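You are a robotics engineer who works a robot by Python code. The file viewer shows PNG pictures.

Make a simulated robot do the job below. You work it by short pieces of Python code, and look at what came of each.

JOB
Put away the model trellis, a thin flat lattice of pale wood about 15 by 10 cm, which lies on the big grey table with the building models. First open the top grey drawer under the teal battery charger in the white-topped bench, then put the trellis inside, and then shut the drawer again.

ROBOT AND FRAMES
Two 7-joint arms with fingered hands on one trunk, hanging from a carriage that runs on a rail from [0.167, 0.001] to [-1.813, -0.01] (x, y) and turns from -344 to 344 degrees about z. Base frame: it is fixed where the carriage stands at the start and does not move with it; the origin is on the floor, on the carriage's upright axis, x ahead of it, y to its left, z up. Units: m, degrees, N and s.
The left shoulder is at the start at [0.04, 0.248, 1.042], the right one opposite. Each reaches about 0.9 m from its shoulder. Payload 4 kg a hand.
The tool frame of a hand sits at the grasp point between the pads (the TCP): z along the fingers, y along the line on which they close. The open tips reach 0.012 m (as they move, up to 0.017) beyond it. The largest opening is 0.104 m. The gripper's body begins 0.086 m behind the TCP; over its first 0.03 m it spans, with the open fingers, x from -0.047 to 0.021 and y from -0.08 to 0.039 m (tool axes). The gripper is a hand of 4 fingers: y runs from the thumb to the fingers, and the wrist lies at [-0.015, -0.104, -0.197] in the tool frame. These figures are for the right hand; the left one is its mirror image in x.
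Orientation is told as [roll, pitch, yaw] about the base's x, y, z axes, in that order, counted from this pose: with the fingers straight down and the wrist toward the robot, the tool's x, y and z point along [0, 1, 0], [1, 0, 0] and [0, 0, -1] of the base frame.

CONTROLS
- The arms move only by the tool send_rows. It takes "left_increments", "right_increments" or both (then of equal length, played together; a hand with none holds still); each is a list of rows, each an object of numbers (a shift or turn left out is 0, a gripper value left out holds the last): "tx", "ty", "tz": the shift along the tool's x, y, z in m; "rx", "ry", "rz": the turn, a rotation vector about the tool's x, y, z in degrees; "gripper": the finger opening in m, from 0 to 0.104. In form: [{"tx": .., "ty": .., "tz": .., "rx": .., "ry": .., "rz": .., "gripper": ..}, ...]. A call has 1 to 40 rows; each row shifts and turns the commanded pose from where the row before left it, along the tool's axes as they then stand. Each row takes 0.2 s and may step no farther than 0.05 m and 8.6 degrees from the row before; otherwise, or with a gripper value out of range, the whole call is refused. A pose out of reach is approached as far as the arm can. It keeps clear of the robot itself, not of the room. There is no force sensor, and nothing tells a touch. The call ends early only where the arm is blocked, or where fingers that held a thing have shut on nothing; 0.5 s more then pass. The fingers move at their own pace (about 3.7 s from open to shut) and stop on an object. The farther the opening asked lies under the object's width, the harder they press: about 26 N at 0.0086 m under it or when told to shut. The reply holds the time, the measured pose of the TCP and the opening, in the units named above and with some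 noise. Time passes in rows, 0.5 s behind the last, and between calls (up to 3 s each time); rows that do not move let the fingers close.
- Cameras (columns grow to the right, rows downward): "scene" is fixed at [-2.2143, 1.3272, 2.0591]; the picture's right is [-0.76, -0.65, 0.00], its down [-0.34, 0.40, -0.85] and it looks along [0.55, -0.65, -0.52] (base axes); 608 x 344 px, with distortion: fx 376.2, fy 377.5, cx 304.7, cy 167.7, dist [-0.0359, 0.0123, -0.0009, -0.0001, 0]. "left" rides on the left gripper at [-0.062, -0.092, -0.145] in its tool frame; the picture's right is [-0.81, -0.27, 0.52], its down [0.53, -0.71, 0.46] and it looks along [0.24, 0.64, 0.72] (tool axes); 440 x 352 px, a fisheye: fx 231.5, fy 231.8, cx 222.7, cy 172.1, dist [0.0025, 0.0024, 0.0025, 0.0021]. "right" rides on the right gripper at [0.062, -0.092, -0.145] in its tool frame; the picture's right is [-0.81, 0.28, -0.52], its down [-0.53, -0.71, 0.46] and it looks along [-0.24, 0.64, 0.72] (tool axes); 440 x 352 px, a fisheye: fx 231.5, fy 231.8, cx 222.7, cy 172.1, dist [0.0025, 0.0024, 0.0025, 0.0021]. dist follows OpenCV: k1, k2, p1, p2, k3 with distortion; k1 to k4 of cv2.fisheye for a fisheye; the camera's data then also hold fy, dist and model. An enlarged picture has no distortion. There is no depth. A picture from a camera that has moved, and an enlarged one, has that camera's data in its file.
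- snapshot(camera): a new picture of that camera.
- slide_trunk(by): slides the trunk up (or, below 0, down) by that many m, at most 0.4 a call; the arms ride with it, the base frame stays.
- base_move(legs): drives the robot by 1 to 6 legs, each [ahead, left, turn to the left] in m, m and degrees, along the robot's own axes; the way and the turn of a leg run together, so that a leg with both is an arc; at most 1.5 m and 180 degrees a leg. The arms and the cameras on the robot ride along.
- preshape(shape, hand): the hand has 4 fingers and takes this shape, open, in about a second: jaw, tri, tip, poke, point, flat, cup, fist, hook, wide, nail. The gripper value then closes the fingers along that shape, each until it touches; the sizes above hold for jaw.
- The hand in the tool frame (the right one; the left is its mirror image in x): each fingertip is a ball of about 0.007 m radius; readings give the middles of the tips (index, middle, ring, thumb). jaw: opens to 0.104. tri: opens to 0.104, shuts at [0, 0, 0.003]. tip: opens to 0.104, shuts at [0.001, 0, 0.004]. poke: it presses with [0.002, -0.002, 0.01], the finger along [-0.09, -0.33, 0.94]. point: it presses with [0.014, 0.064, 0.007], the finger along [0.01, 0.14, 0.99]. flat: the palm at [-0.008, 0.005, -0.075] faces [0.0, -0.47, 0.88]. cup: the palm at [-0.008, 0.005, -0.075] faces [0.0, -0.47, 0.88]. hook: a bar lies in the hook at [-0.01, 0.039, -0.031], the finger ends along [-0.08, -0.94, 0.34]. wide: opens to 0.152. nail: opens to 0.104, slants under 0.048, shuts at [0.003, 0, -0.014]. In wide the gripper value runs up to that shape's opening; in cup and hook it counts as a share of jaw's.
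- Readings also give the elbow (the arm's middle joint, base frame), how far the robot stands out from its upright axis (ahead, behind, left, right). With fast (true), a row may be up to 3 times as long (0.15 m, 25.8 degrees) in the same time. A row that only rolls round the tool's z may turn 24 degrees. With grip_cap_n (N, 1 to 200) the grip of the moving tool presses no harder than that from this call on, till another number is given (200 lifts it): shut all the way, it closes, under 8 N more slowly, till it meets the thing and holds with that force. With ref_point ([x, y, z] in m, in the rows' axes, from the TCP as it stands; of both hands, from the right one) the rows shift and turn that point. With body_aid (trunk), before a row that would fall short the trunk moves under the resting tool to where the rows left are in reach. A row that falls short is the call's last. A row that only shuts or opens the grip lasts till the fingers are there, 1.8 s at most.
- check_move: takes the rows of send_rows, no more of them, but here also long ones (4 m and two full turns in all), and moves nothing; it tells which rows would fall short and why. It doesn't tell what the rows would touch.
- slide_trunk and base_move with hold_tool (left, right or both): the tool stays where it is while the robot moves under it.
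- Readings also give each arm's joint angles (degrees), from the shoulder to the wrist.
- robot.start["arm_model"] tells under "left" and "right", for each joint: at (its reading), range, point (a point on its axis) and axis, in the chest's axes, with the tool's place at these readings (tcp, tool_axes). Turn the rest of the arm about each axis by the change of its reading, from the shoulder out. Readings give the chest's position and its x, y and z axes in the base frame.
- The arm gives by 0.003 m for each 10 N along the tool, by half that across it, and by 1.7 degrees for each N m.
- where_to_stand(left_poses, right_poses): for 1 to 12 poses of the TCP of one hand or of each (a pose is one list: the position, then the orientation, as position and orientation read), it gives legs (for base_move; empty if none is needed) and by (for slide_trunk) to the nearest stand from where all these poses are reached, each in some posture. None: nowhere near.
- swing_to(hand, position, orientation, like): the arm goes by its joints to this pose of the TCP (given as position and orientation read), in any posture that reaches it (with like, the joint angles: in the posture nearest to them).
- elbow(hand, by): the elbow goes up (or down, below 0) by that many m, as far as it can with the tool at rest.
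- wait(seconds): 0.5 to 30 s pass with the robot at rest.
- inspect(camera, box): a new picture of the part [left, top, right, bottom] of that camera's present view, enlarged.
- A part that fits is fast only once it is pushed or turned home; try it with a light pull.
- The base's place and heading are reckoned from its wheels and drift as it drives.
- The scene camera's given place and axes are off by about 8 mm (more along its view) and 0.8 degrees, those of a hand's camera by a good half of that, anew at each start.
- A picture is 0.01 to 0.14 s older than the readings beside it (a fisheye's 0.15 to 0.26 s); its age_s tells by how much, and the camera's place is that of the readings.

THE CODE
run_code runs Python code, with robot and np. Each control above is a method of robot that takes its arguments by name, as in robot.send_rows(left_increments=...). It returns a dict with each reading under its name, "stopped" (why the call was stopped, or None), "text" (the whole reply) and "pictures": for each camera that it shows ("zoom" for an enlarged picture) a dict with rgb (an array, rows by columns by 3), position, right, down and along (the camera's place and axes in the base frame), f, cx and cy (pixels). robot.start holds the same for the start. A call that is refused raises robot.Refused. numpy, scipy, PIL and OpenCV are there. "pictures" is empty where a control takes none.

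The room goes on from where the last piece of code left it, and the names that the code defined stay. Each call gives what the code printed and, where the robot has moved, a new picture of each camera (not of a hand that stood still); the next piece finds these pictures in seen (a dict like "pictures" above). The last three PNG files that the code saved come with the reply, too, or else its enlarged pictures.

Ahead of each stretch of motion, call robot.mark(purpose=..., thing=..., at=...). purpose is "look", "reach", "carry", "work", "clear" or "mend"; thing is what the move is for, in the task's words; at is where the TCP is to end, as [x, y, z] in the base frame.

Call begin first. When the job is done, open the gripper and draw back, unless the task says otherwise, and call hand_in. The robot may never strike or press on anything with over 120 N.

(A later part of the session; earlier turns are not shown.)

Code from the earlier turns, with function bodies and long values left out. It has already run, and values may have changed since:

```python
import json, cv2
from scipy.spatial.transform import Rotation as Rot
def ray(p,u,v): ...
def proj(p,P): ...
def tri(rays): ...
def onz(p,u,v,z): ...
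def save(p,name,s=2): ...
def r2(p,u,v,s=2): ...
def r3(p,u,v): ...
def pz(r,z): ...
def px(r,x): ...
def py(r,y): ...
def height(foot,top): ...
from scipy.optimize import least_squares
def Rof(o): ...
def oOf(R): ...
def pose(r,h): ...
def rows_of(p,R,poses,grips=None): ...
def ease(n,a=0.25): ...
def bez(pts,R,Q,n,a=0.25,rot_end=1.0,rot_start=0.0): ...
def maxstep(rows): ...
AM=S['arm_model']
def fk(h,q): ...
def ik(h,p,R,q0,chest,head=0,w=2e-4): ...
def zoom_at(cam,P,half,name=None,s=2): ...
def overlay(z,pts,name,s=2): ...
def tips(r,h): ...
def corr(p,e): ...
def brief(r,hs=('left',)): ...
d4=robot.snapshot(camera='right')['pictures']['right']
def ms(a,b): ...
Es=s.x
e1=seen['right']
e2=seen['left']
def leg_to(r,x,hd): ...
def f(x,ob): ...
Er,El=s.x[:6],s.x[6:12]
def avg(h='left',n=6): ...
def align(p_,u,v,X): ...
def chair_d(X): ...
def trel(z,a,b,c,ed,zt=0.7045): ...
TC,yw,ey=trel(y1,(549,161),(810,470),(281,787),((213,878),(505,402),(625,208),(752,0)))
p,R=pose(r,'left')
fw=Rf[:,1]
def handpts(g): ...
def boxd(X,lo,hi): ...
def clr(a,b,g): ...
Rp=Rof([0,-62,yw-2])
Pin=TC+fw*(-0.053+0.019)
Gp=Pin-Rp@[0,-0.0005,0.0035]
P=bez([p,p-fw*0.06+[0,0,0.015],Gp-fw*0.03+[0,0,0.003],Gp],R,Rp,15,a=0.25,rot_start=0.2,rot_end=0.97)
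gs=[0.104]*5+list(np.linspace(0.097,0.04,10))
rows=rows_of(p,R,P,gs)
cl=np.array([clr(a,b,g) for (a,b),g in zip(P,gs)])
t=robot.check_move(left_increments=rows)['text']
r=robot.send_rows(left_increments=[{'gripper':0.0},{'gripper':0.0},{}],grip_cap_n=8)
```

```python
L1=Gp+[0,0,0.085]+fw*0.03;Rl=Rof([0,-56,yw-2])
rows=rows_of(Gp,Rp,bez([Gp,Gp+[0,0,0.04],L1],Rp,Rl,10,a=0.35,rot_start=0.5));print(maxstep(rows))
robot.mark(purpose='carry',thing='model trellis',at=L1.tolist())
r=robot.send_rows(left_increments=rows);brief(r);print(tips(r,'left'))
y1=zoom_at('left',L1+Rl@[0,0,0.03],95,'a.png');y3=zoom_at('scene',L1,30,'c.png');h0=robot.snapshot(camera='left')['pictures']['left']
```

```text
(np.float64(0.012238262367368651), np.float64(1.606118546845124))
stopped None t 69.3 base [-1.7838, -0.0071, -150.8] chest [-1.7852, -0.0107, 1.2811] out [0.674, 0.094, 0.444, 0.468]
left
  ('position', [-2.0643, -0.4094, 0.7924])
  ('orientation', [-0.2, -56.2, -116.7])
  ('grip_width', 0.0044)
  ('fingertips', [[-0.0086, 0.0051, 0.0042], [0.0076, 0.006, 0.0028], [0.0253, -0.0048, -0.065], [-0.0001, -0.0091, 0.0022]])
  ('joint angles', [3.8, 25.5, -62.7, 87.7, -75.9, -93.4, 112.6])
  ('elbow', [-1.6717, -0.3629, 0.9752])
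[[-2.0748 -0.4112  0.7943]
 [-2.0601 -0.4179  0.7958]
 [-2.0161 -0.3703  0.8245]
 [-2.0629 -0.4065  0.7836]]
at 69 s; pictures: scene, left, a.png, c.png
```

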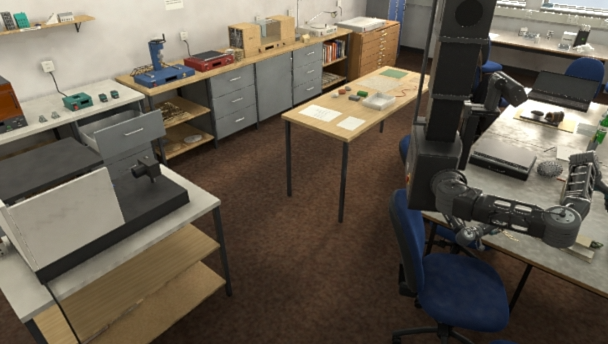

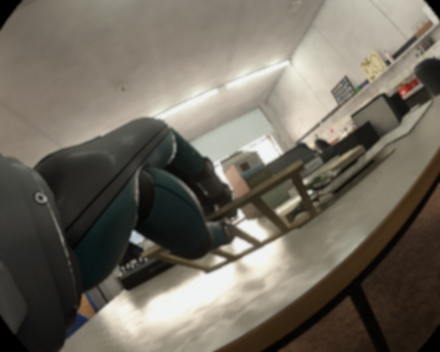

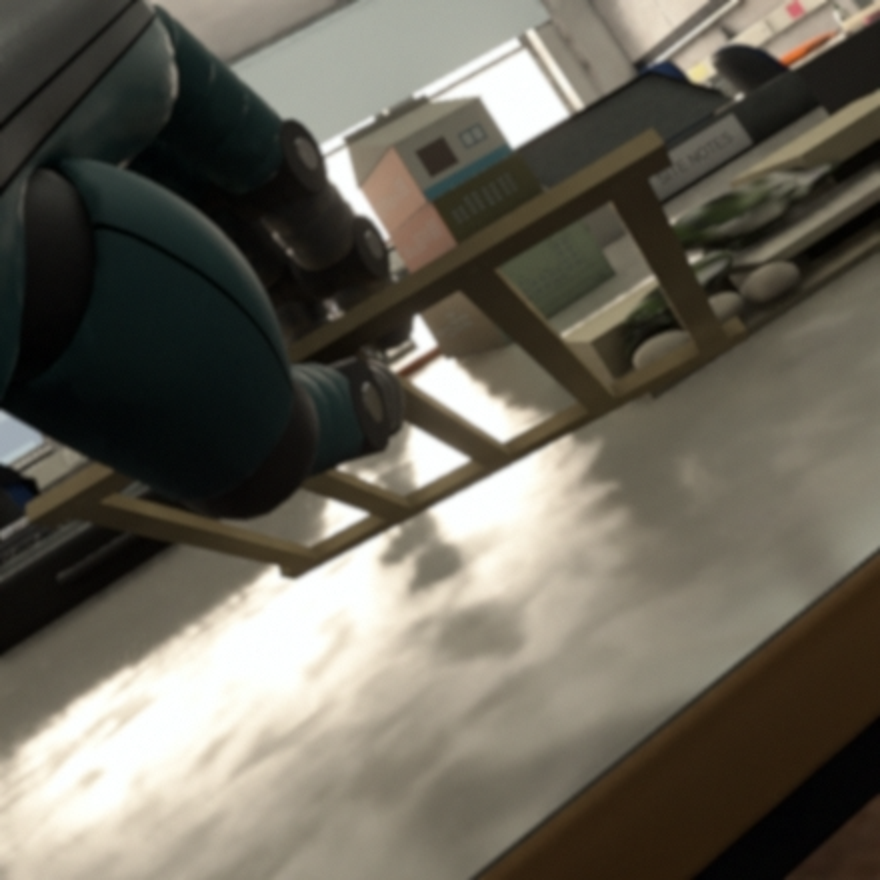

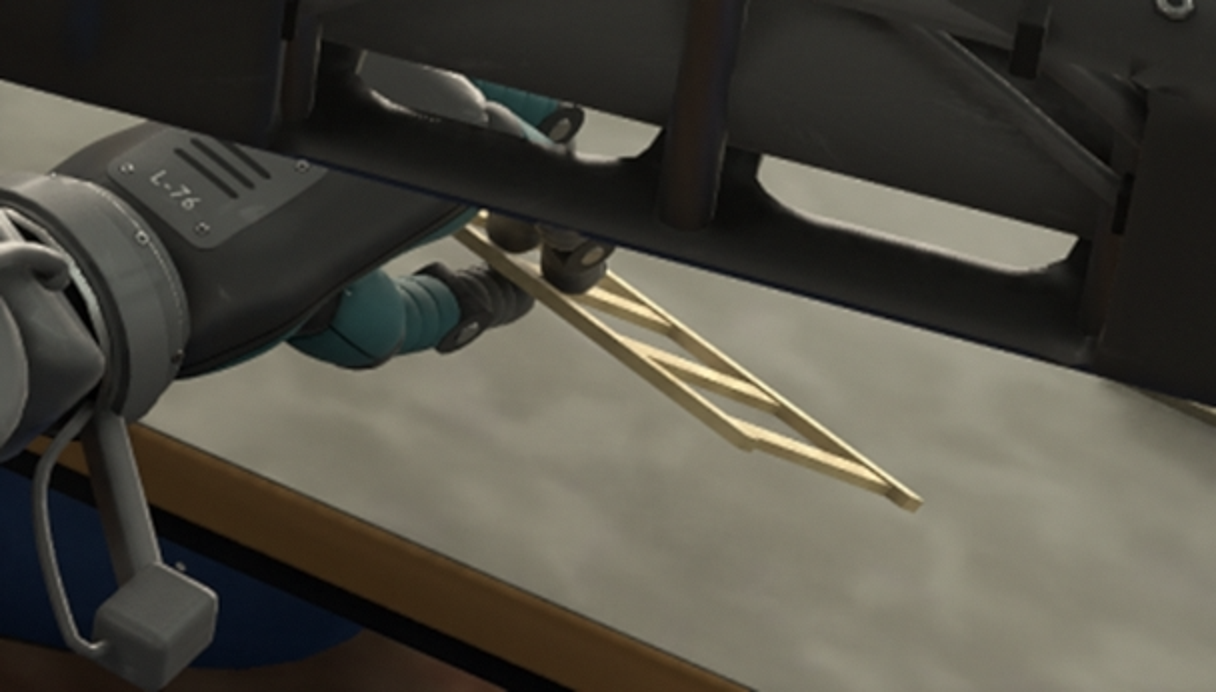

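```python
p,R=pose(r,'left');y1c=corr(y1,El)
# trellis frame: x long, y normal (to the fingers), z outward
Wd=0.053
pts3=np.array([[-.075,.002,-Wd],[-.075,-.002,-Wd],[.075,.002,-Wd],[-.075,-.002,Wd],[.075,-.002,Wd],[-.075,-.002,-Wd+.008]])
uv=[(652,127),(664,146),(24,506),(748,330),(296,578),(672,165)]
def fitT(cam,p,R,pts3,uv,x0=np.array([0,0,0.035,0,0,0.])):
    def f(x):
        X=(pts3@Rot.from_rotvec(x[3:]).as_matrix().T+x[:3])@R.T+p
        return ((proj(cam,X)+.5)*2-.5-np.array(uv)).ravel()
    s=least_squares(f,x0);return s.x,s.fun
xt,res=fitT(y1c,p,R,pts3,uv);print(xt[:3],np.degrees(xt[3:]),res.round(1))
CT=np.array([[sx*.075,0,sz*Wd] for sx in (-1,1) for sz in (-1,1)])@Rot.from_rotvec(xt[3:]).as_matrix().T+xt[:3]
print(CT,CT@R.T+p)
print((proj(align(corr(y3,Es),752,445,(CT@R.T+p)[0]),CT@R.T+p)+.5)*2-.5)
```

```text
[ 0.0032 -0.0013  0.0376] [-1.7865  1.4655 -1.0634] [-0.5  0.8 -0.6 -2.5  0.9  2.   0.   2.9 -0.8 -2.6  0.9 -0.4]
[[-0.0732 -0.0015 -0.0134]
 [-0.0704  0.0018  0.0925]
 [ 0.0768 -0.0043 -0.0172]
 [ 0.0795 -0.001   0.0887]] [[-2.1241 -0.3657  0.7988]
 [-2.1624 -0.447   0.7426]
 [-1.9883 -0.4292  0.7982]
 [-2.0265 -0.5105  0.742 ]]
[[751.5181 445.0565]
 [936.4993 507.9434]
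 [264.337   86.3915]
 [453.7217 156.764 ]]
at 69 s; pictures: none, as the robot has not moved
```

```python
BOX=dict(front=([.521,-.11,.59],[.542,.45,.82]),top=([.822,-.15,.818],[1.5,1.5,.862]),tiles=([.56,-.04,.6],[.735,.42,.634]),wallL=([.54,.42,.6],[.99,.435,.725]),wallR=([.54,-.09,.6],[.99,-.075,.725]),back=([.972,-.09,.6],[.99,.435,.725]),floor=([.54,-.09,.59],[.99,.435,.62]))
def spheres(a,b,pts,g,held=True):
    Sx=[('finger',a+b@x,rr) for x,rr in handpts(g)]
    for x in (-.005,.03):
        for yz,rr in (((.022,-.072),.02),((0,-.09),.024),((-.022,-.108),.026)): Sx.append(('palm',a+b@[x,*yz],rr))
    for t in np.linspace(0,1,4): Sx.append(('cuff',a+b@(np.array([.015,-.05,-.125])*(1-t)+np.array([.015,-.104,-.197])*t),.042))
    Sx.append(('wrist',pts[5],.058));Sx.append(('cam',a+b@[-.066,-.1,-.155],.024))
    for t in np.linspace(0,1,12): Sx.append(('fore',pts[5]*(1-t)+pts[3]*t,.048+.017*t))
    if held:
        for c in CT: Sx.append(('trellis',a+b@c,.002))
    return Sx
def clear(a,b,pts,g,held=True):
    return min((round(float(boxd(X,*B)-rr),3),n,k) for n,X,rr in spheres(a,b,pts,g,held) for k,B in BOX.items() if not(n=='trellis' and k=='floor'))
def place_path(C0,Rc0,F,RF,n=22):
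    fwd=RF[:,2].copy();fwd[2]=0;fwd/=np.linalg.norm(fwd)
    return bez([C0,[C0[0],C0[1],0.85],[C0[0]+0.01,F[1]+0.01,0.70],F+[-0.06,0,0.025],F],Rc0,RF,n,rot_start=0.0,rot_end=0.9)
for hd in (-20,-35,-50):
  for cz in (1.281,1.2):
    psi=-50;F=np.array([0.845,0.09,0.69]);RF=Rof([0,-42,psi]);C0=np.array([0.70,0.12,1.2]);Rc0=Rof([0,-15,psi])
    chs=np.array([0.155,0.001,1.281]);Z=Rot.from_euler('z',-150.8-hd,degrees=True).as_matrix()
    Cn=Z@(C0-chs)+r['chest position'];Rn=Z@Rc0
    q=r['left_joint angles'];em=0
    for a,b in bez([p,p+[0,0,.15],Cn],R,Rn,12): q,e,pts=ik('left',a,b,q,np.array(r['chest position']),-150.8);em=max(em,e)
    print(hd,cz,'carry',Cn.round(2),q.round(0),round(em,3),pts[3].round(2))
    chs[2]=cz;cs=[]
    for a,b in place_path(C0-[0,0,1.281-cz],Rc0,F,RF,14):
        q,e,pts=ik('left',a,b,q,chs,hd);cs.append(clear(a,b,pts,0.004))
    print('    end',q.round(0),round(e,3),pts[3].round(2),min(cs),cs[-1])
```

```text
-20 1.281 carry [-2.05 -0.5   1.2 ] [ 65.  93. -51. 129.  92. -49.  10.] 0.013 [-1.55 -0.54  1.3 ]
    end [  49.   40. -113.   56.  -90.  -45.  172.] 0.059 [0.52 0.33 1.1 ] (0.009, 'cam', 'front') (0.026, 'trellis', 'back')
-20 1.2 carry [-2.05 -0.5   1.2 ] [ 65.  93. -51. 129.  92. -49.  10.] 0.013 [-1.55 -0.54  1.3 ]
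    end [  58.   49. -117.   70.  -90.  -42.  172.] 0.037 [0.53 0.37 1.07] (0.016, 'cam', 'front') (0.026, 'trellis', 'back')
-35 1.281 carry [-1.92 -0.55  1.2 ] [112. 119. -89. 138.  93. -59.   5.] 0.053 [-1.45 -0.45  1.23]
    end [  47.   43. -138.   43.  103.   67.   14.] 0.0 [0.59 0.25 1.09] (0.009, 'cam', 'front') (0.026, 'trellis', 'back')
-35 1.2 carry [-1.92 -0.55  1.2 ] [112. 119. -89. 138.  93. -59.   5.] 0.053 [-1.45 -0.45  1.23]
    end [  65.   58. -141.   70.   98.   62.    4.] 0.0 [0.61 0.31 1.1 ] (0.016, 'cam', 'front') (0.026, 'trellis', 'back')
-50 1.281 carry [-1.77 -0.57  1.2 ] [112. 146. -79. 142. 101. -67.  -4.] 0.091 [-1.39 -0.31  1.19]
    end [ 170.  147. -147.   38.  133.  -63. -119.] 0.081 [0.5  0.27 1.02] (-0.009, 'wrist', 'top') (-0.009, 'wrist', 'top')
-50 1.2 carry [-1.77 -0.57  1.2 ] [112. 146. -79. 142. 101. -67.  -4.] 0.091 [-1.39 -0.31  1.19]
    end [ 149.  147. -147.   74.  137.  -42. -104.] 0.061 [0.44 0.34 0.96] (0.001, 'wrist', 'top') (0.001, 'wrist', 'top')
at 69 s; pictures: none, as the robot has not moved
```

```python
import time;t0=time.time();out=[]
def place_path(C0,Rc0,F,RF,n=22,xin=0.72):
    return bez([C0,[xin,C0[1],0.84],[xin,F[1]+0.01,0.73],F+[-0.06,0,0.03],F],Rc0,RF,n,rot_start=0.25,rot_end=1.0)
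for hd in (0,-15):
 for psi in (-30,-45,-60):
  C0=np.array([0.73,0.14,1.22]);Rc0=Rof([0,-5,psi])
  chs=np.array([0.155,0.001,1.281]);Z=Rot.from_euler('z',-150.8-hd,degrees=True).as_matrix()
  Cn=Z@(C0-chs)+r['chest position'];Rn=Z@Rc0
  q=r['left_joint angles'];em=0
  for a,b in bez([p,[Cn[0],Cn[1],0.98],Cn],R,Rn,8): q,e,pts=ik('left',a,b,q,np.array(r['chest position']),-150.8);em=max(em,e)
  qc=q;print(hd,psi,'carry',Cn.round(2),q.round(0),round(em,3),pts[3].round(2))
  for cz in (1.16,1.08):
   for phi in (52,):
    F=np.array([0.84,0.11,0.622+0.091*np.sin(np.radians(phi))]);RF=Rof([0,phi-90,psi]);chs[2]=cz;cs=[];q=qc;em=0
    for a,b in place_path(C0-[0,0,1.281-cz],Rc0,F,RF,12):
        q,e,pts=ik('left',a,b,q,chs,hd);cs.append(clear(a,b,pts,0.004));em=max(em,e)
    print('    ',cz,phi,q.round(0),round(em,3),pts[3].round(2),min(cs),cs[-1])
print(time.time()-t0)
```

```text
0 -30 carry [-2.22 -0.41  1.22] [ 63.  34. -35. 106.  58. -93.  19.] 0.0 [-1.85 -0.52  1.18]
     1.16 52 [ 33.  25. -54.  64.  28.   3.  15.] 0.0 [0.37 0.37 0.91] (-0.034, 'fore', 'front') (-0.032, 'fore', 'front')
     1.08 52 [ 31.  30. -47.  79.  31. -10.  11.] 0.0 [0.36 0.39 0.84] (-0.056, 'fore', 'front') (-0.056, 'fore', 'front')
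0 -45 carry [-2.22 -0.41  1.22] [ 68.  39. -41. 101.  74. -84.   4.] 0.0 [-1.83 -0.54  1.21]
     1.16 52 [ 29.  14. -25.  52. 108. -33. -93.] 0.0 [0.38 0.31 0.9 ] (-0.035, 'fore', 'front') (-0.035, 'fore', 'front')
     1.08 52 [ 31.  24. -34.  69.  99. -28. -68.] 0.0 [0.37 0.36 0.83] (-0.057, 'fore', 'front') (-0.057, 'fore', 'front')
0 -60 carry [-2.22 -0.41  1.22] [ 73.  41. -47.  95.  88. -81. -13.] 0.0 [-1.82 -0.54  1.23]
     1.16 52 [  44.   10.  -28.   26.  116.  -54. -108.] 0.0 [0.44 0.29 0.95] (-0.008, 'fore', 'front') (0.008, 'fore', 'front')
     1.08 52 [ 39.  20. -33.  54. 111. -48. -86.] 0.0 [0.41 0.35 0.85] (-0.05, 'fore', 'front') (-0.05, 'fore', 'front')
-15 -30 carry [-2.1  -0.51  1.22] [ 56.  62. -28. 119.  69. -88.  27.] 0.0 [-1.7  -0.56  1.21]
     1.16 52 [ 10.  35. -27.  80.  -6.  -1.  43.] 0.0 [0.37 0.38 0.89] (-0.041, 'fore', 'front') (-0.041, 'fore', 'front')
     1.08 52 [ 11.  45. -29.  94.   2. -11.  44.] 0.0 [0.38 0.42 0.85] (-0.056, 'fore', 'front') (-0.056, 'fore', 'front')
-15 -45 carry [-2.1  -0.51  1.22] [ 58.  66. -32. 115.  82. -80.  11.] 0.0 [-1.68 -0.57  1.23]
     1.16 52 [ 35.  50. -68.  71.  36.  18.  25.] 0.0 [0.45 0.42 0.98] (0.016, 'fore', 'front') (0.016, 'fore', 'front')
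     1.08 52 [ 40.  59. -68.  86.  46.  10.  19.] 0.0 [0.45 0.45 0.94] (-0.001, 'fore', 'front') (-0.001, 'fore', 'front')
-15 -60 carry [-2.1  -0.51  1.22] [ 61.  66. -35. 109.  93. -79.  -7.] 0.0 [-1.68 -0.57  1.23]
     1.16 52 [ 22.  32. -22.  57. 124. -44. -99.] 0.0 [0.43 0.35 0.91] (-0.014, 'fore', 'front') (-0.014, 'fore', 'front')
     1.08 52 [ 21.  41. -24.  74. 122. -38. -84.] 0.0 [0.42 0.4  0.85] (-0.05, 'fore', 'front') (-0.05, 'fore', 'front')
6.859563112258911
at 69 s; pictures: none, as the robot has not moved
```

```python
def swiv(pts):
    s_,e_,w_=pts[1],pts[3],pts[5];u=(w_-s_)/np.linalg.norm(w_-s_);dn=np.array([0,0,-1.]);dn=dn-u*(dn@u);dn/=np.linalg.norm(dn);lf=np.cross(u,dn)
    return np.degrees(np.arctan2((e_-s_)@lf,(e_-s_)@dn))
def iks(p,R,q0,chest,head,sw):
    C=Rot.from_euler('z',head,degrees=True).as_matrix();pc=C.T@(np.array(p)-chest);Rc=C.T@R
    lo,hi=np.array(AM['left']['range']).T;q0=np.clip(np.array(q0,float),lo+1,hi-1)
    def f(q):
        a,b,pts=fk('left',q);return np.r_[(a-pc)*10,Rot.from_matrix(Rc.T@b).as_rotvec()*3,(swiv(pts)-sw)*2e-3,(q-q0)*2e-5]
    s=least_squares(f,q0,bounds=(lo,hi),max_nfev=40);a,b,pts=fk('left',s.x)
    return s.x,np.linalg.norm(s.fun[:6])/10,pts@C.T+chest
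for q in ([69.1,64.3,-39.3,110.3,68.3,-93.5,34.9],[37.7,25.3,-54.5,72.8,-74.2,-40.4,117.3],[0.9,51.4,-58.2,127.3,-81.1,-67.6,104.4],[58.8,52.1,-38.3,114.7,58.5,-91.3,35.0],[31.0,34.8,-55.0,64.6,37.3,-30.2,19.4],[30.8,8.9,-31.5,57.5,-13.8,-87.8,101.4],r['left_joint angles']): print(round(swiv(fk('left',q)[2])),end=' ')
print()
for hd,cz in ((-15,1.24),(-25,1.28),(-25,1.22),(-35,1.28)):
  for psi in (-15,-35,-55):
    for fy in (0.12,):
      F=np.array([0.835,fy,0.684]);RF=Rof([0,-30,psi]);o_=[];q=[30,35,-55,60,30,10,15]
      for sw in (55,75,95):
        q,e,pts=iks(F,RF,q,np.array([0.16,0.001,cz]),hd,sw);o_.append((q.round(0).astype(int).tolist(),round(float(e),3),clear(F,RF,pts,0.05,False)))
      print(hd,cz,psi,fy,*o_,sep='  ')
```

```text
64 54 53 60 67 27 33 
-15  1.24  -15  0.12  ([15, 31, -40, 70, -52, -20, 97], 0.0, (-0.007, 'fore', 'front'))  ([26, 39, -63, 70, -51, -28, 114], 0.0, (0.011, 'fore', 'front'))  ([41, 42, -89, 70, -45, -36, 128], 0.0, (0.029, 'fore', 'front'))
-15  1.24  -35  0.12  ([16, 32, -33, 62, -40, 9, 75], 0.0, (0.006, 'fore', 'front'))  ([25, 39, -55, 62, 42, 9, 10], 0.0, (0.024, 'fore', 'front'))  ([38, 43, -81, 62, 80, 18, -11], 0.0, (0.032, 'palm', 'top'))
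-15  1.24  -55  0.12  ([25, 30, -32, 45, -48, 38, 73], 0.0, (0.02, 'cuff', 'top'))  ([32, 35, -54, 45, -21, 33, 63], 0.0, (0.02, 'cuff', 'top'))  ([41, 38, -78, 45, 8, 33, 50], 0.0, (0.02, 'cuff', 'top'))
-25  1.28  -15  0.12  ([3, 31, -26, 68, -72, -19, 115], 0.0, (0.004, 'fore', 'front'))  ([11, 41, -47, 68, -64, -29, 125], 0.0, (0.02, 'fore', 'front'))  ([25, 47, -73, 68, -55, -38, 134], 0.0, (0.035, 'finger', 'floor'))
-25  1.28  -35  0.12  ([4, 32, -18, 60, -23, 13, 54], 0.0, (0.018, 'fore', 'front'))  ([10, 41, -38, 60, 34, 14, 13], 0.0, (0.032, 'palm', 'top'))  ([21, 47, -63, 60, 70, 22, -6], 0.0, (0.032, 'palm', 'top'))
-25  1.28  -55  0.12  ([14, 32, -18, 43, -45, 40, 65], 0.0, (0.02, 'cuff', 'top'))  ([19, 38, -38, 43, -19, 37, 56], 0.0, (0.02, 'cuff', 'top'))  ([26, 43, -62, 43, 9, 36, 44], 0.0, (0.02, 'cuff', 'top'))
-25  1.22  -15  0.12  ([-3, 36, -21, 83, -45, -21, 88], 0.0, (-0.014, 'fore', 'front'))  ([7, 48, -42, 83, -47, -31, 108], 0.0, (0.009, 'fore', 'front'))  ([25, 55, -71, 83, -44, -40, 123], 0.0, (0.032, 'fore', 'front'))
-25  1.22  -35  0.12  ([-3, 36, -12, 76, -70, 8, 103], 0.0, (-0.004, 'fore', 'front'))  ([4, 47, -32, 76, 59, 6, -10], 0.0, (0.019, 'fore', 'front'))  ([19, 56, -59, 76, 90, 18, -25], 0.0, (0.032, 'palm', 'top'))
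-25  1.22  -55  0.12  ([6, 36, -11, 63, -58, 35, 83], 0.0, (0.017, 'fore', 'front'))  ([11, 46, -31, 63, -29, 28, 69], 0.0, (0.02, 'cuff', 'top'))  ([23, 54, -57, 63, 7, 26, 48], 0.0, (0.02, 'cuff', 'top'))
-35  1.28  -15  0.12  ([-12, 30, -7, 75, 104, 17, -65], 0.0, (0.003, 'fore', 'front'))  ([-8, 42, -25, 75, 112, 28, -56], 0.0, (0.02, 'fore', 'front'))  ([3, 52, -49, 75, 121, 39, -46], 0.0, (0.035, 'finger', 'floor'))
-35  1.28  -35  0.12  ([-11, 30, 2, 67, -32, 14, 60], 0.0, (0.016, 'fore', 'front'))  ([-9, 41, -16, 67, 28, 14, 16], 0.0, (0.032, 'palm', 'top'))  ([-2, 51, -37, 67, 67, 22, -7], 0.0, (0.032, 'palm', 'top'))
-35  1.28  -55  0.12  ([-2, 33, 3, 53, -50, 41, 68], 0.0, (0.02, 'cuff', 'top'))  ([-1, 42, -16, 53, -24, 36, 57], 0.0, (0.02, 'cuff', 'top'))  ([5, 50, -38, 53, 7, 34, 42], 0.0, (0.02, 'cuff', 'top'))
at 69 s; pictures: none, as the robot has not moved
```

```python
p,R=pose(r,'left');Cn=np.array([-2.046,-0.568,1.22]);Rn=Rof([0,-5,-142])
rows=rows_of(p,R,bez([p,[-2.07,-0.50,0.98],Cn],R,Rn,16,a=0.3));print(maxstep(rows))
t=robot.check_move(left_increments=rows)['text'];print(t)
if t.startswith('every'):
    robot.mark(purpose='carry',thing='model trellis',at=Cn.tolist())
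    r=robot.send_rows(left_increments=rows);brief(r)
    p,R=pose(r,'left');y2=zoom_at('left',p+R@[0,0,0.03],95);overlay(corr(y2,El),CT@R.T+p,'a.png')
```

```text
(np.float64(0.0364855548028034), np.float64(4.522561389733619))
every row is in reach
left fingertips at the last pose, as now bent (base frame): [[-2.056, -0.564, 1.216], [-2.045, -0.578, 1.218], [-2.022, -0.58, 1.284], [-2.039, -0.562, 1.217]]
stopped None t 72.9 base [-1.7838, -0.0071, -150.8] chest [-1.7836, -0.0086, 1.2812] out [0.674, 0.094, 0.622, 0.469]
left
  ('position', [-2.0468, -0.5681, 1.2188])
  ('orientation', [0.5, -4.7, -141.8])
  ('grip_width', 0.003)
  ('fingertips', [[-0.0088, 0.0048, 0.0034], [0.0085, 0.0054, 0.0047], [0.0252, -0.0037, -0.0656], [0.0013, -0.0102, 0.0021]])
  ('joint angles', [45.1, 65.5, -16.0, 123.1, 58.1, -97.5, 42.4])
  ('elbow', [-1.6619, -0.5585, 1.2011])
at 73 s; pictures: scene, left, a.png
```

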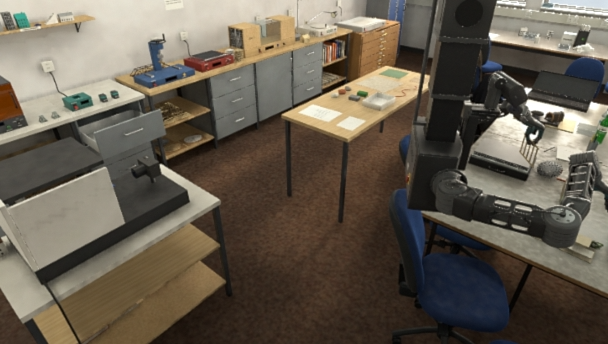

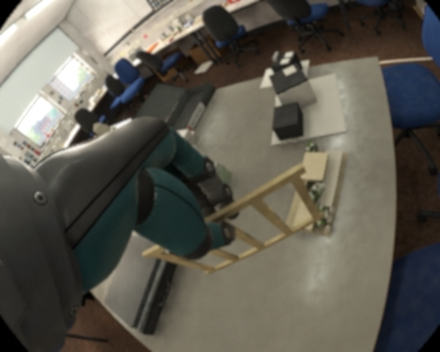

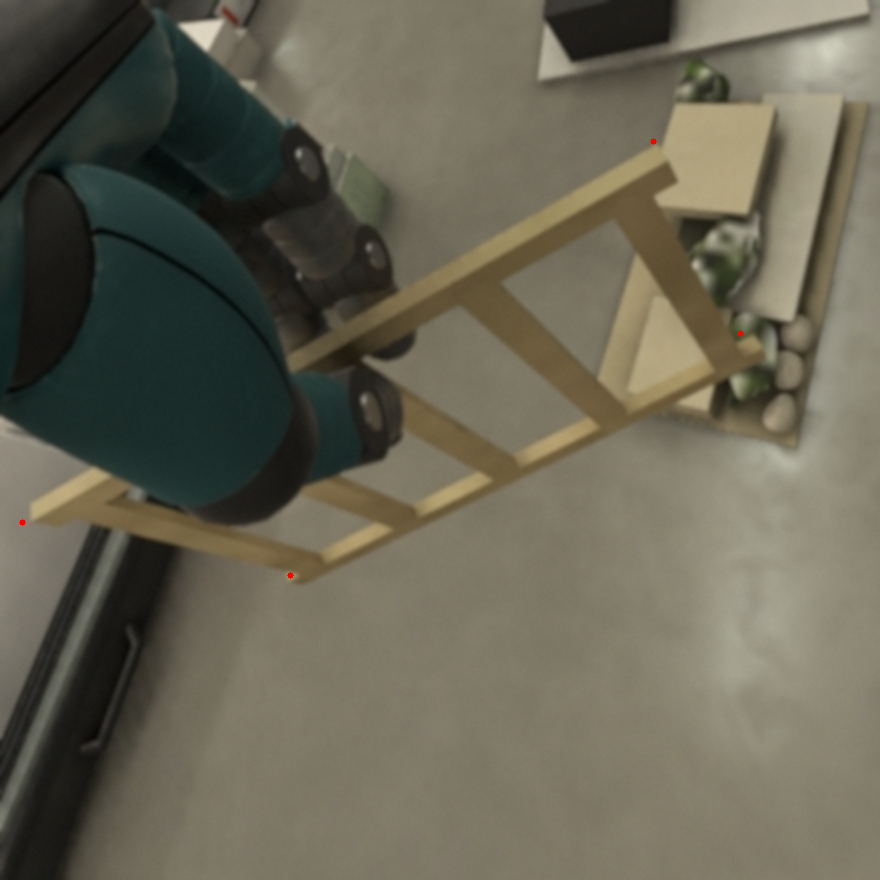

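```python
BX=[140,140,335,290]
k0=robot.inspect(camera='left',box=BX)['pictures']['zoom']
r=robot.wait(seconds=2);brief(r)
k1=robot.inspect(camera='left',box=BX)['pictures']['zoom']
def flow(k0,k1,pts):
    g=lambda k:cv2.cvtColor(np.asarray(k['rgb']).astype('uint8'),cv2.COLOR_RGB2GRAY)
    a=np.float32(pts).reshape(-1,1,2);b,st,_=cv2.calcOpticalFlowPyrLK(g(k0),g(k1),a,None,winSize=(21,21));return (b-a).reshape(-1,2)
pp=np.array([[x,0,z] for x in (-.032,0,.032) for z in (0.085,)]+[[-.03,-.002,-.008]])@R.T+p
print(flow(k0,k1,proj(corr(k0,El),pp)),k0['f'])
save(np.hstack([k0['rgb'],k1['rgb']]),'a.png',2)
y3=zoom_at('scene',p-[0,0,0.02],32,'c.png')
```

```text
stopped None t 74.9 base [-1.7838, -0.0071, -150.8] chest [-1.7836, -0.0087, 1.2812] out [0.674, 0.094, 0.622, 0.469]
left
  ('position', [-2.0471, -0.5657, 1.219])
  ('orientation', [0.4, -4.8, -141.8])
  ('grip_width', 0.002)
  ('fingertips', [[-0.0088, 0.0048, 0.0034], [0.0085, 0.0054, 0.0047], [0.0252, -0.0037, -0.0656], [0.0019, -0.0098, 0.003]])
  ('joint angles', [45.2, 65.5, -16.1, 123.1, 58.1, -97.6, 42.4])
  ('elbow', [-1.663, -0.5579, 1.2011])
[[  1.0248   2.7953]
 [ -3.5713  -0.2042]
 [ -2.8189   0.0246]
 [-13.6442   9.5273]] 442.6
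at 75 s; pictures: scene, a.png, c.png
```

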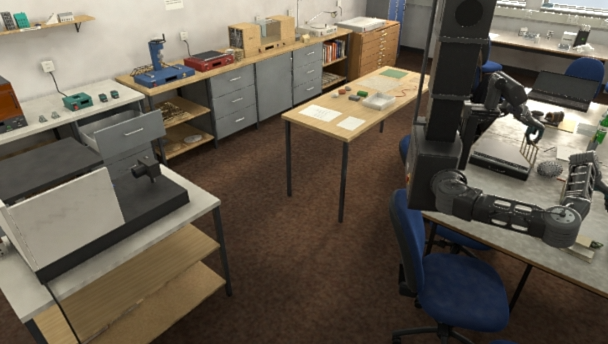

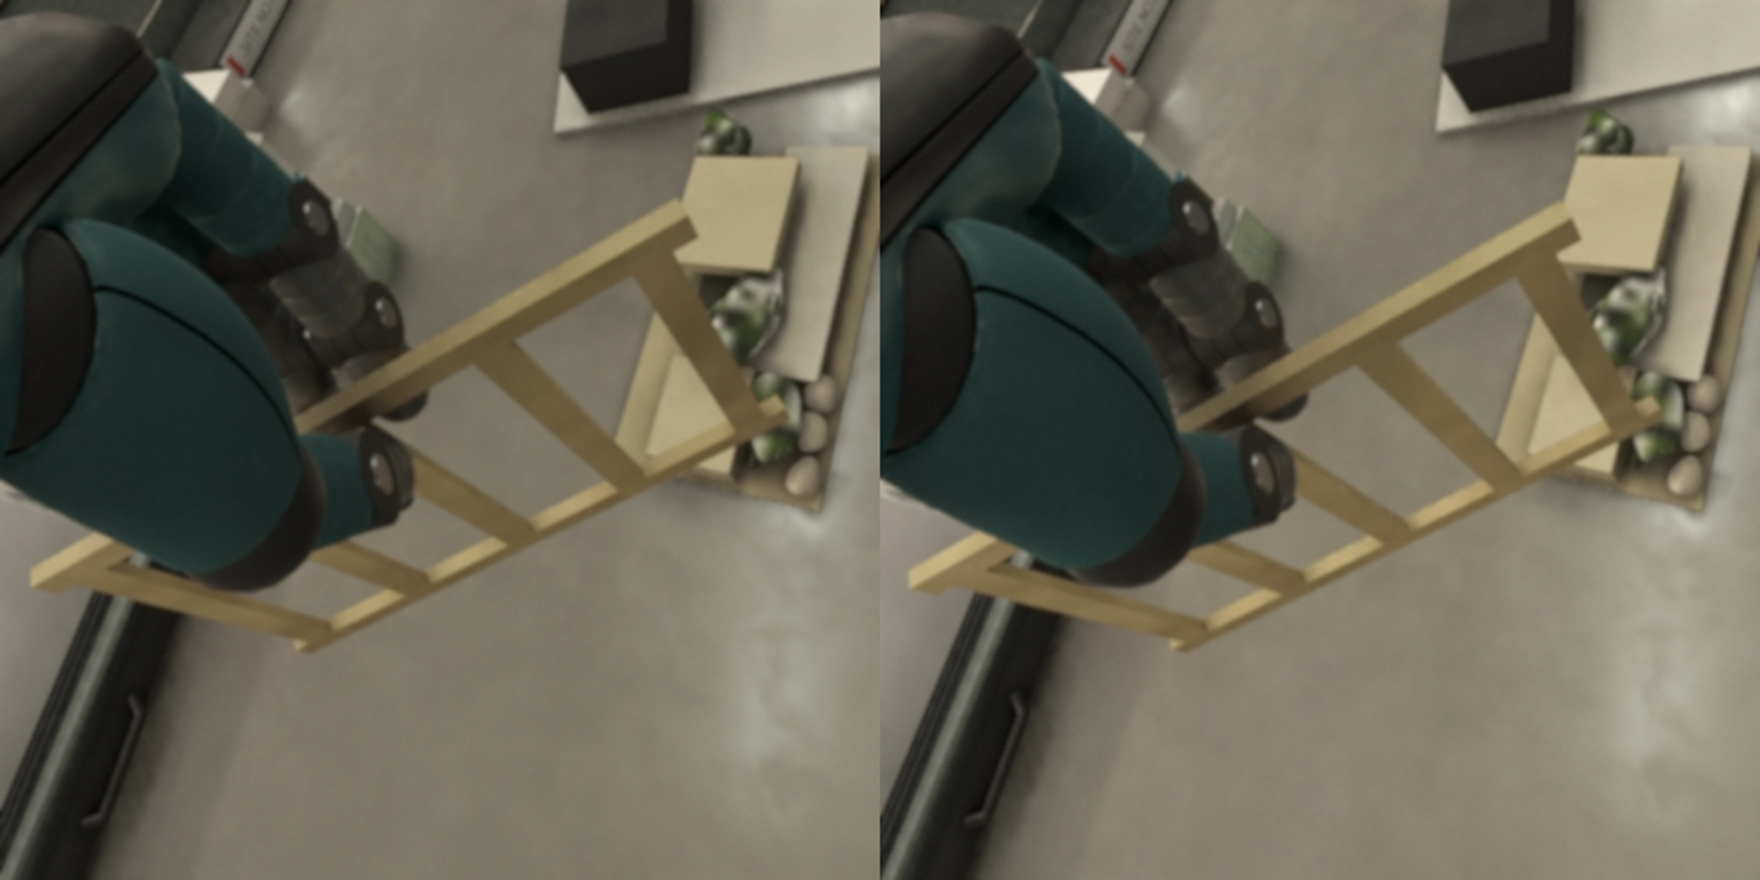

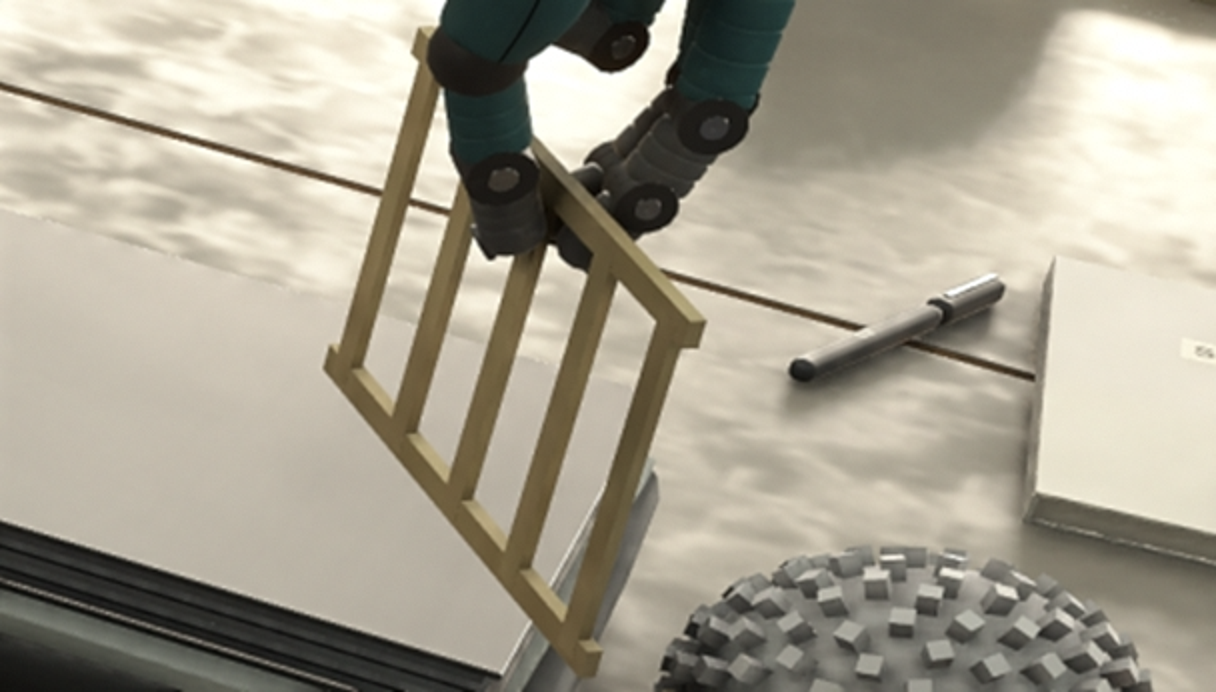

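```python
L1_=leg_to(r,-0.83,-90);L2_=leg_to({'robot x, y, heading':[-0.83,-0.004,-90]},0.125,-31)
robot.mark(purpose='carry',thing='model trellis',at=[0.76,0.06,1.22])
r=robot.base_move(legs=[L1_,L2_]);brief(r,('left','right'))
k2=robot.inspect(camera='left',box=BX)['pictures']['zoom'];save(k2,'a.png',2)
m1=robot.snapshot(camera='left')['pictures']['left'];save(m1,'b.png',3)
```

```text
stopped None t 85.0 base [0.1092, 0.0002, -31.7] chest [0.1111, 0.0005, 1.2818] out [0.674, 0.094, 0.622, 0.469]
left
  ('position', [0.7258, 0.0422, 1.2192])
  ('orientation', [0.4, -4.9, -22.6])
  ('grip_width', 0.003)
  ('fingertips', [[-0.0072, 0.0054, 0.0043], [0.0085, 0.005, 0.003], [0.0252, -0.0037, -0.0656], [0.0012, -0.0099, 0.0029]])
  ('joint angles', [45.2, 65.5, -16.1, 123.1, 58.1, -97.6, 42.4])
  ('elbow', [0.5319, 0.374, 1.2034])
right
  ('position', [0.5779, -0.3813, 1.189])
  ('orientation', [0.0, 0.1, -31.7])
  ('grip_width', 0.1036)
  ('fingertips', [[0.0065, 0.0582, 0.0027], [-0.0107, 0.059, 0.005], [-0.028, 0.06, -0.0001], [0.0009, -0.0594, 0.0028]])
  ('joint angles', [97.1, 32.9, -82.9, 98.0, -116.0, 84.2, -115.1])
  ('elbow', [0.1789, -0.5095, 1.3187])
at 85 s; pictures: scene, right, left, a.png, b.png
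```

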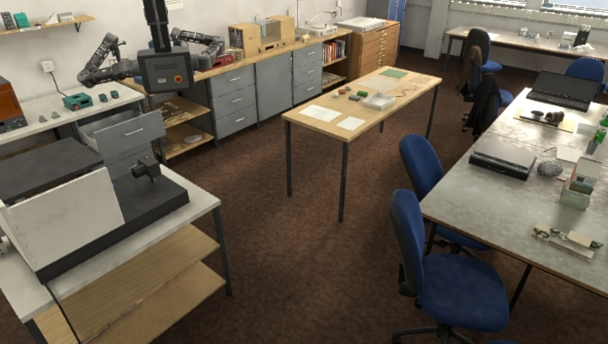

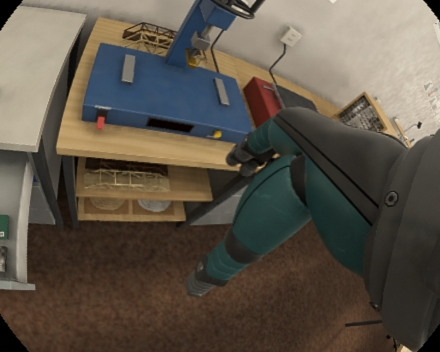

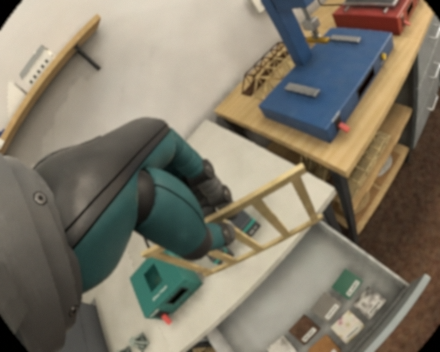

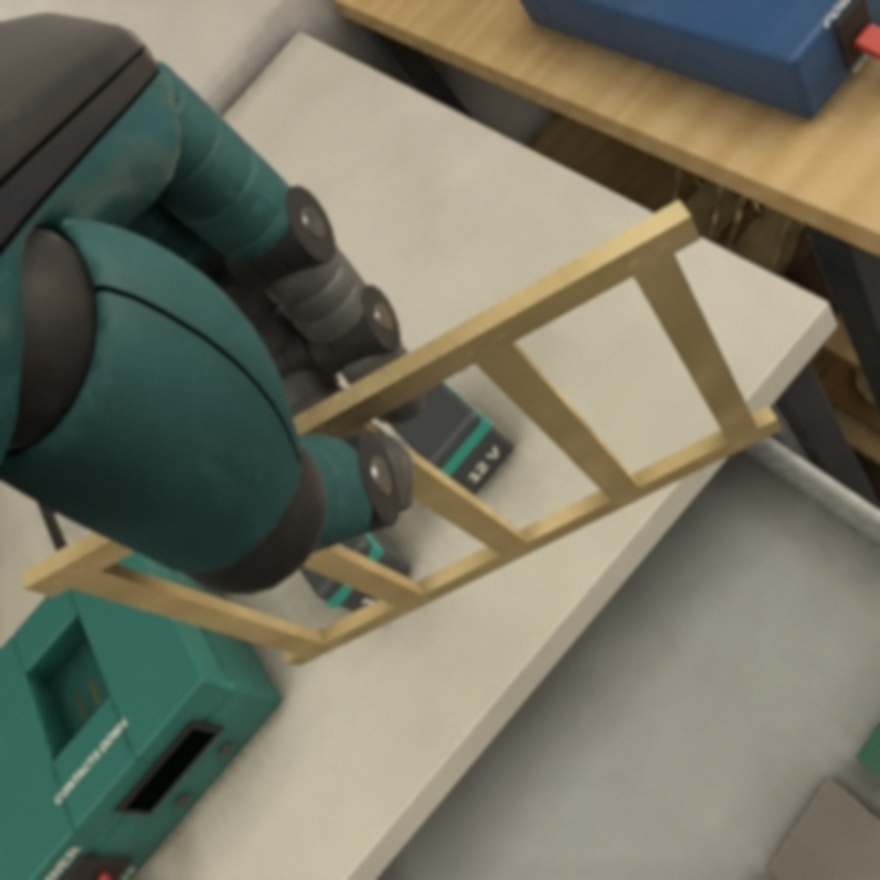

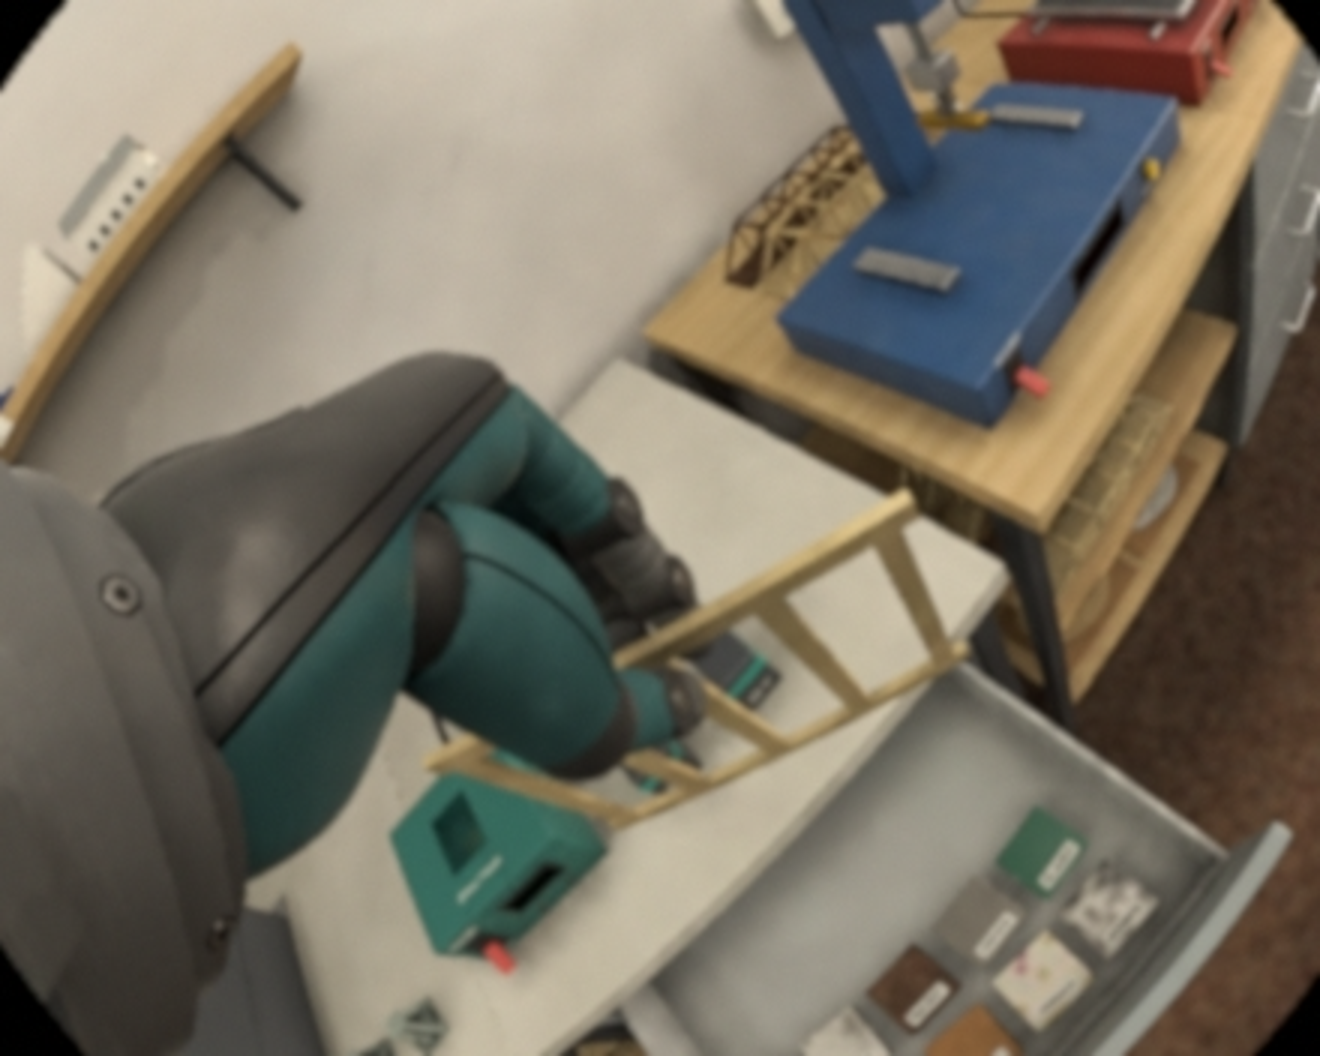

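```python
m1c=corr(m1,El);e1c,e2c,dc4=corr(e1,Er),corr(e2,El),corr(d4,Er)
LM=[('bench corner',[(e1c,603,580),(e2c,1038,260)],(1004,563)),('front corner R',[(e1c,398,902),(e2c,1285,508),(dc4,502,920)],(1293,832)),('greenBL',[(e1c,324,644),(e2c,1011,566),(dc4,352,545)],(995,860)),('walnutBL',[(e1c,185,547),(e2c,877,680),(dc4,164,411)],(866,992)),('walnutFRb',[(e1c,199,638),(e2c,968,677),(dc4,179,531)],(959,978)),('bat',[(e1c,473,393),(e2c,834,325),(dc4,594,183)],(781,677))]
for n,vs,new in LM:
    X,e=tri([r3(*v) for v in vs]);print(n,X,np.round(e,4),'now',pz(r3(m1c,*new),X[2])-X)
print('underside',px(r3(dc4,560,312),.825),px(r3(dc4,560,272),.825))
p,R=pose(r,'left')
xt,res=fitT(corr(k2,El),p,R,pts3,[(679,199),(692,216),(22,574),(779,423),(297,664),(700,237)]);print(xt[:3],np.degrees(xt[3:]),res.round(1))
CT=np.array([[sx*.075,0,sz*Wd] for sx in (-1,1) for sz in (-1,1)])@Rot.from_rotvec(xt[3:]).as_matrix().T+xt[:3];print(CT)
```

```text
bench corner [ 0.8225 -0.1432  0.8609] [0.0014 0.0014] now [ 0.008  -0.0041  0.    ]
front corner R [ 0.5246 -0.1079  0.8158] [0.0004 0.0033 0.0035] now [ 0.0018 -0.0022  0.    ]
greenBL [0.7219 0.0407 0.6406] [0.002  0.0032 0.0012] now [ 0.0054 -0.0026  0.    ]
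walnutBL [0.7257 0.2226 0.6353] [0.0022 0.0034 0.0016] now [ 0.003  -0.0001  0.    ]
walnutFRb [0.6577 0.1496 0.6411] [0.002  0.0012 0.0015] now [ 0.013  -0.0043  0.    ]
bat [0.9178 0.0358 0.8656] [0.0021 0.0027 0.0006] now [ 0.0051 -0.0004  0.    ]
underside [0.825  0.0015 0.8329] [0.825  0.0138 0.8571]
[ 0.0037 -0.0031  0.0371] [0.5742 2.5385 0.0239] [ 0.4 -0.2 -0.7 -1.1 -0.6  0.2 -1.1  0.9  1.5 -0.6  0.8  0.9]
[[-0.0736 -0.0026 -0.0125]
 [-0.0689 -0.0036  0.0934]
 [ 0.0762 -0.0025 -0.0191]
 [ 0.0809 -0.0035  0.0868]]
at 85 s; pictures: none, as the robot has not moved
```

```python
BOX['top']=([.821,-.15,.826],[1.5,1.5,.865]);BOX['floor']=([.54,-.09,.59],[.99,.435,.627]);BOX['tiles']=([.56,-.04,.6],[.732,.42,.641])
psi=-23;Ry=Rot.from_euler('y',-2.5,degrees=True).as_matrix()
RF=Rof([0,-30,psi])@Ry;F=np.array([0.836,0.12,0.708])
chs=np.array(r['chest position']);hd=r['robot x, y, heading'][2]
F1=F+[-0.012,0.003,0.016]
P=bez([p,[0.72,0.12,0.95],[0.70,0.14,0.80],[0.735,0.14,0.745],F1],R,RF,22,a=0.35,rot_start=0.5)
q=r['left_joint angles']
for a,b in P:
    q,e,pts=ik('left',a,b,q,chs,hd)
    S_=spheres(a,b,pts,0.004);ff=min(boxd(X,*BOX['front'])-rr for n,X,rr in S_)
    print(a,q.round(0),round(e,3),round(swiv(pts)),pts[3].round(2),clear(a,b,pts,0.004),round(ff,3))
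rows=rows_of(p,R,P);print(maxstep(rows));print(robot.check_move(left_increments=rows)['text'])
q,e,pts=ik('left',F,RF,q,chs,hd);print(clear(F,RF,pts,0.004),clear(F,RF,pts,0.07))
```

```text
[0.7256 0.0442 1.2122] [ 43.  67. -15. 124.  58. -96.  43.] 0.0 61 [0.53 0.38 1.2 ] (0.266, 'trellis', 'top') 0.317
[0.7254 0.0474 1.201 ] [ 40.  68. -14. 125.  58. -94.  43.] 0.0 62 [0.52 0.39 1.2 ] (0.255, 'trellis', 'top') 0.317
[0.725  0.0518 1.1856] [ 35.  70. -12. 126.  58. -91.  44.] 0.0 65 [0.51 0.4  1.2 ] (0.24, 'trellis', 'top') 0.314
[0.7244 0.0572 1.1659] [ 28.  73.  -9. 127.  58. -86.  45.] 0.0 68 [0.5  0.42 1.21] (0.221, 'trellis', 'top') 0.297
[0.7237 0.0638 1.142 ] [ 18.  75.  -4. 128.  56. -81.  46.] 0.0 72 [0.49 0.43 1.21] (0.199, 'trellis', 'top') 0.276
[0.7227 0.0712 1.1138] [  6.  74.   4. 129.  53. -79.  45.] 0.0 71 [0.47 0.44 1.2 ] (0.173, 'trellis', 'top') 0.253
[0.7216 0.0796 1.0813] [ -4.  70.   9. 130.  48. -76.  44.] 0.0 69 [0.46 0.44 1.17] (0.143, 'trellis', 'top') 0.228
[0.7204 0.0877 1.0486] [-10.  66.  12. 130.  44. -73.  42.] 0.0 68 [0.44 0.44 1.15] (0.115, 'trellis', 'top') 0.204
[0.7194 0.0954 1.0157] [-16.  64.  13. 129.  40. -70.  41.] 0.0 68 [0.42 0.44 1.14] (0.091, 'trellis', 'top') 0.184
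[0.7185 0.1028 0.9828] [-19.  61.  12. 127.  37. -66.  40.] 0.0 67 [0.41 0.45 1.13] (0.073, 'trellis', 'top') 0.167
[0.718  0.1098 0.9497] [-22.  59.  11. 125.  33. -61.  39.] 0.0 68 [0.4  0.45 1.12] (0.066, 'trellis', 'top') 0.156
[0.7182 0.1162 0.9166] [-26.  55.  10. 123.  27. -54.  39.] 0.0 67 [0.37 0.45 1.1 ] (0.062, 'trellis', 'top') 0.156
[0.7194 0.1221 0.8833] [-28.  51.   9. 120.  21. -47.  38.] 0.0 66 [0.35 0.44 1.09] (0.063, 'trellis', 'top') 0.161
[0.7225 0.1272 0.8501] [-29.  46.   7. 116.  16. -39.  37.] 0.0 64 [0.33 0.43 1.07] (0.072, 'finger', 'top') 0.136
[0.7285 0.1311 0.8171] [-28.  42.   5. 110.  12. -31.  36.] 0.0 62 [0.32 0.42 1.06] (0.063, 'finger', 'top') 0.097
[0.7395 0.1334 0.7855] [-25.  38.   3. 102.   8. -23.  35.] 0.0 60 [0.31 0.4  1.04] (0.053, 'palm', 'top') 0.062
[0.7553 0.1333 0.7611] [-21.  36.   1.  95.   6. -16.  34.] 0.0 57 [0.32 0.39 1.03] (0.04, 'palm', 'top') 0.044
[0.7737 0.1314 0.7447] [-17.  34.  -0.  88.   5. -11.  33.] 0.0 56 [0.33 0.37 1.02] (0.025, 'palm', 'top') 0.036
[0.7914 0.1288 0.7348] [-13.  33.  -2.  82.   5.  -6.  33.] 0.0 54 [0.34 0.36 1.01] (0.014, 'palm', 'top') 0.028
[0.8061 0.1263 0.729 ] [-10.  33.  -3.  77.   5.  -3.  32.] 0.0 53 [0.35 0.35 1.01] (0.009, 'palm', 'top') 0.026
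[0.8171 0.1243 0.7257] [-7. 32. -4. 74.  5. -1. 32.] 0.0 53 [0.36 0.34 1.01] (0.008, 'palm', 'top') 0.024
[0.824 0.123 0.724] [-6. 32. -4. 72.  5.  0. 32.] 0.0 52 [0.37 0.33 1.  ] (0.01, 'palm', 'top') 0.024
(np.float64(0.0337737191563345), np.float64(3.0711675409108583))
every row is in reach
left fingertips at the last pose, as now bent (base frame): [[0.826, 0.114, 0.724], [0.833, 0.129, 0.724], [0.802, 0.163, 0.779], [0.817, 0.127, 0.718]]
(0.019, 'palm', 'top') (0.019, 'palm', 'top')
at 85 s; pictures: scene
```

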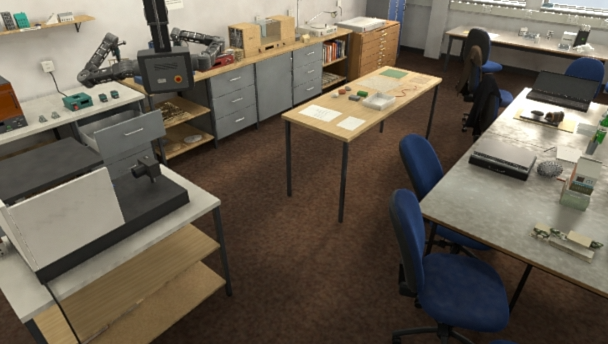

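```python
I1=np.array([0.74,0.135,0.785]);RI=Rof([0,-22,-15])@Ry
rows=rows_of(p,R,bez([p,[0.72,0.12,0.98],[0.715,0.137,0.85],I1],R,RI,16,a=0.3,rot_start=0.4));print(maxstep(rows))
t=robot.check_move(left_increments=rows)['text'];print(t)
if t.startswith('every'):
    robot.mark(purpose='carry',thing='model trellis',at=[0.82,0.125,0.70])
    r=robot.send_rows(left_increments=rows);brief(r)
    p,R=pose(r,'left');print(swiv(fk('left',r['left_joint angles'])[2]))
    m2=robot.snapshot(camera='left')['pictures']['left'];save(m2,'b.png',3)
    y3=zoom_at('scene',[0.65,0.15,0.85],45,'c.png')
```

```text
(np.float64(0.03570847357322956), np.float64(2.4799209520513057))
every row is in reach
left fingertips at the last pose, as now bent (base frame): [[0.743, 0.126, 0.784], [0.748, 0.143, 0.784], [0.72, 0.17, 0.844], [0.732, 0.139, 0.78]]
stopped None t 88.7 base [0.1095, 0.0002, -31.7] chest [0.1112, 0.0006, 1.282] out [0.674, 0.109, 0.49, 0.469]
left
  ('position', [0.7388, 0.135, 0.7871])
  ('orientation', [-2.5, -22.1, -15.0])
  ('grip_width', 0.003)
  ('fingertips', [[-0.0072, 0.0054, 0.0043], [0.0085, 0.005, 0.003], [0.0252, -0.0037, -0.0656], [0.0012, -0.0099, 0.0029]])
  ('joint angles', [-24.5, 30.0, 5.9, 103.5, -2.7, -25.7, 41.3])
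  ('elbow', [0.2888, 0.3781, 1.0178])
49.20977084943301
at 89 s; pictures: scene, left, b.png, c.png
```

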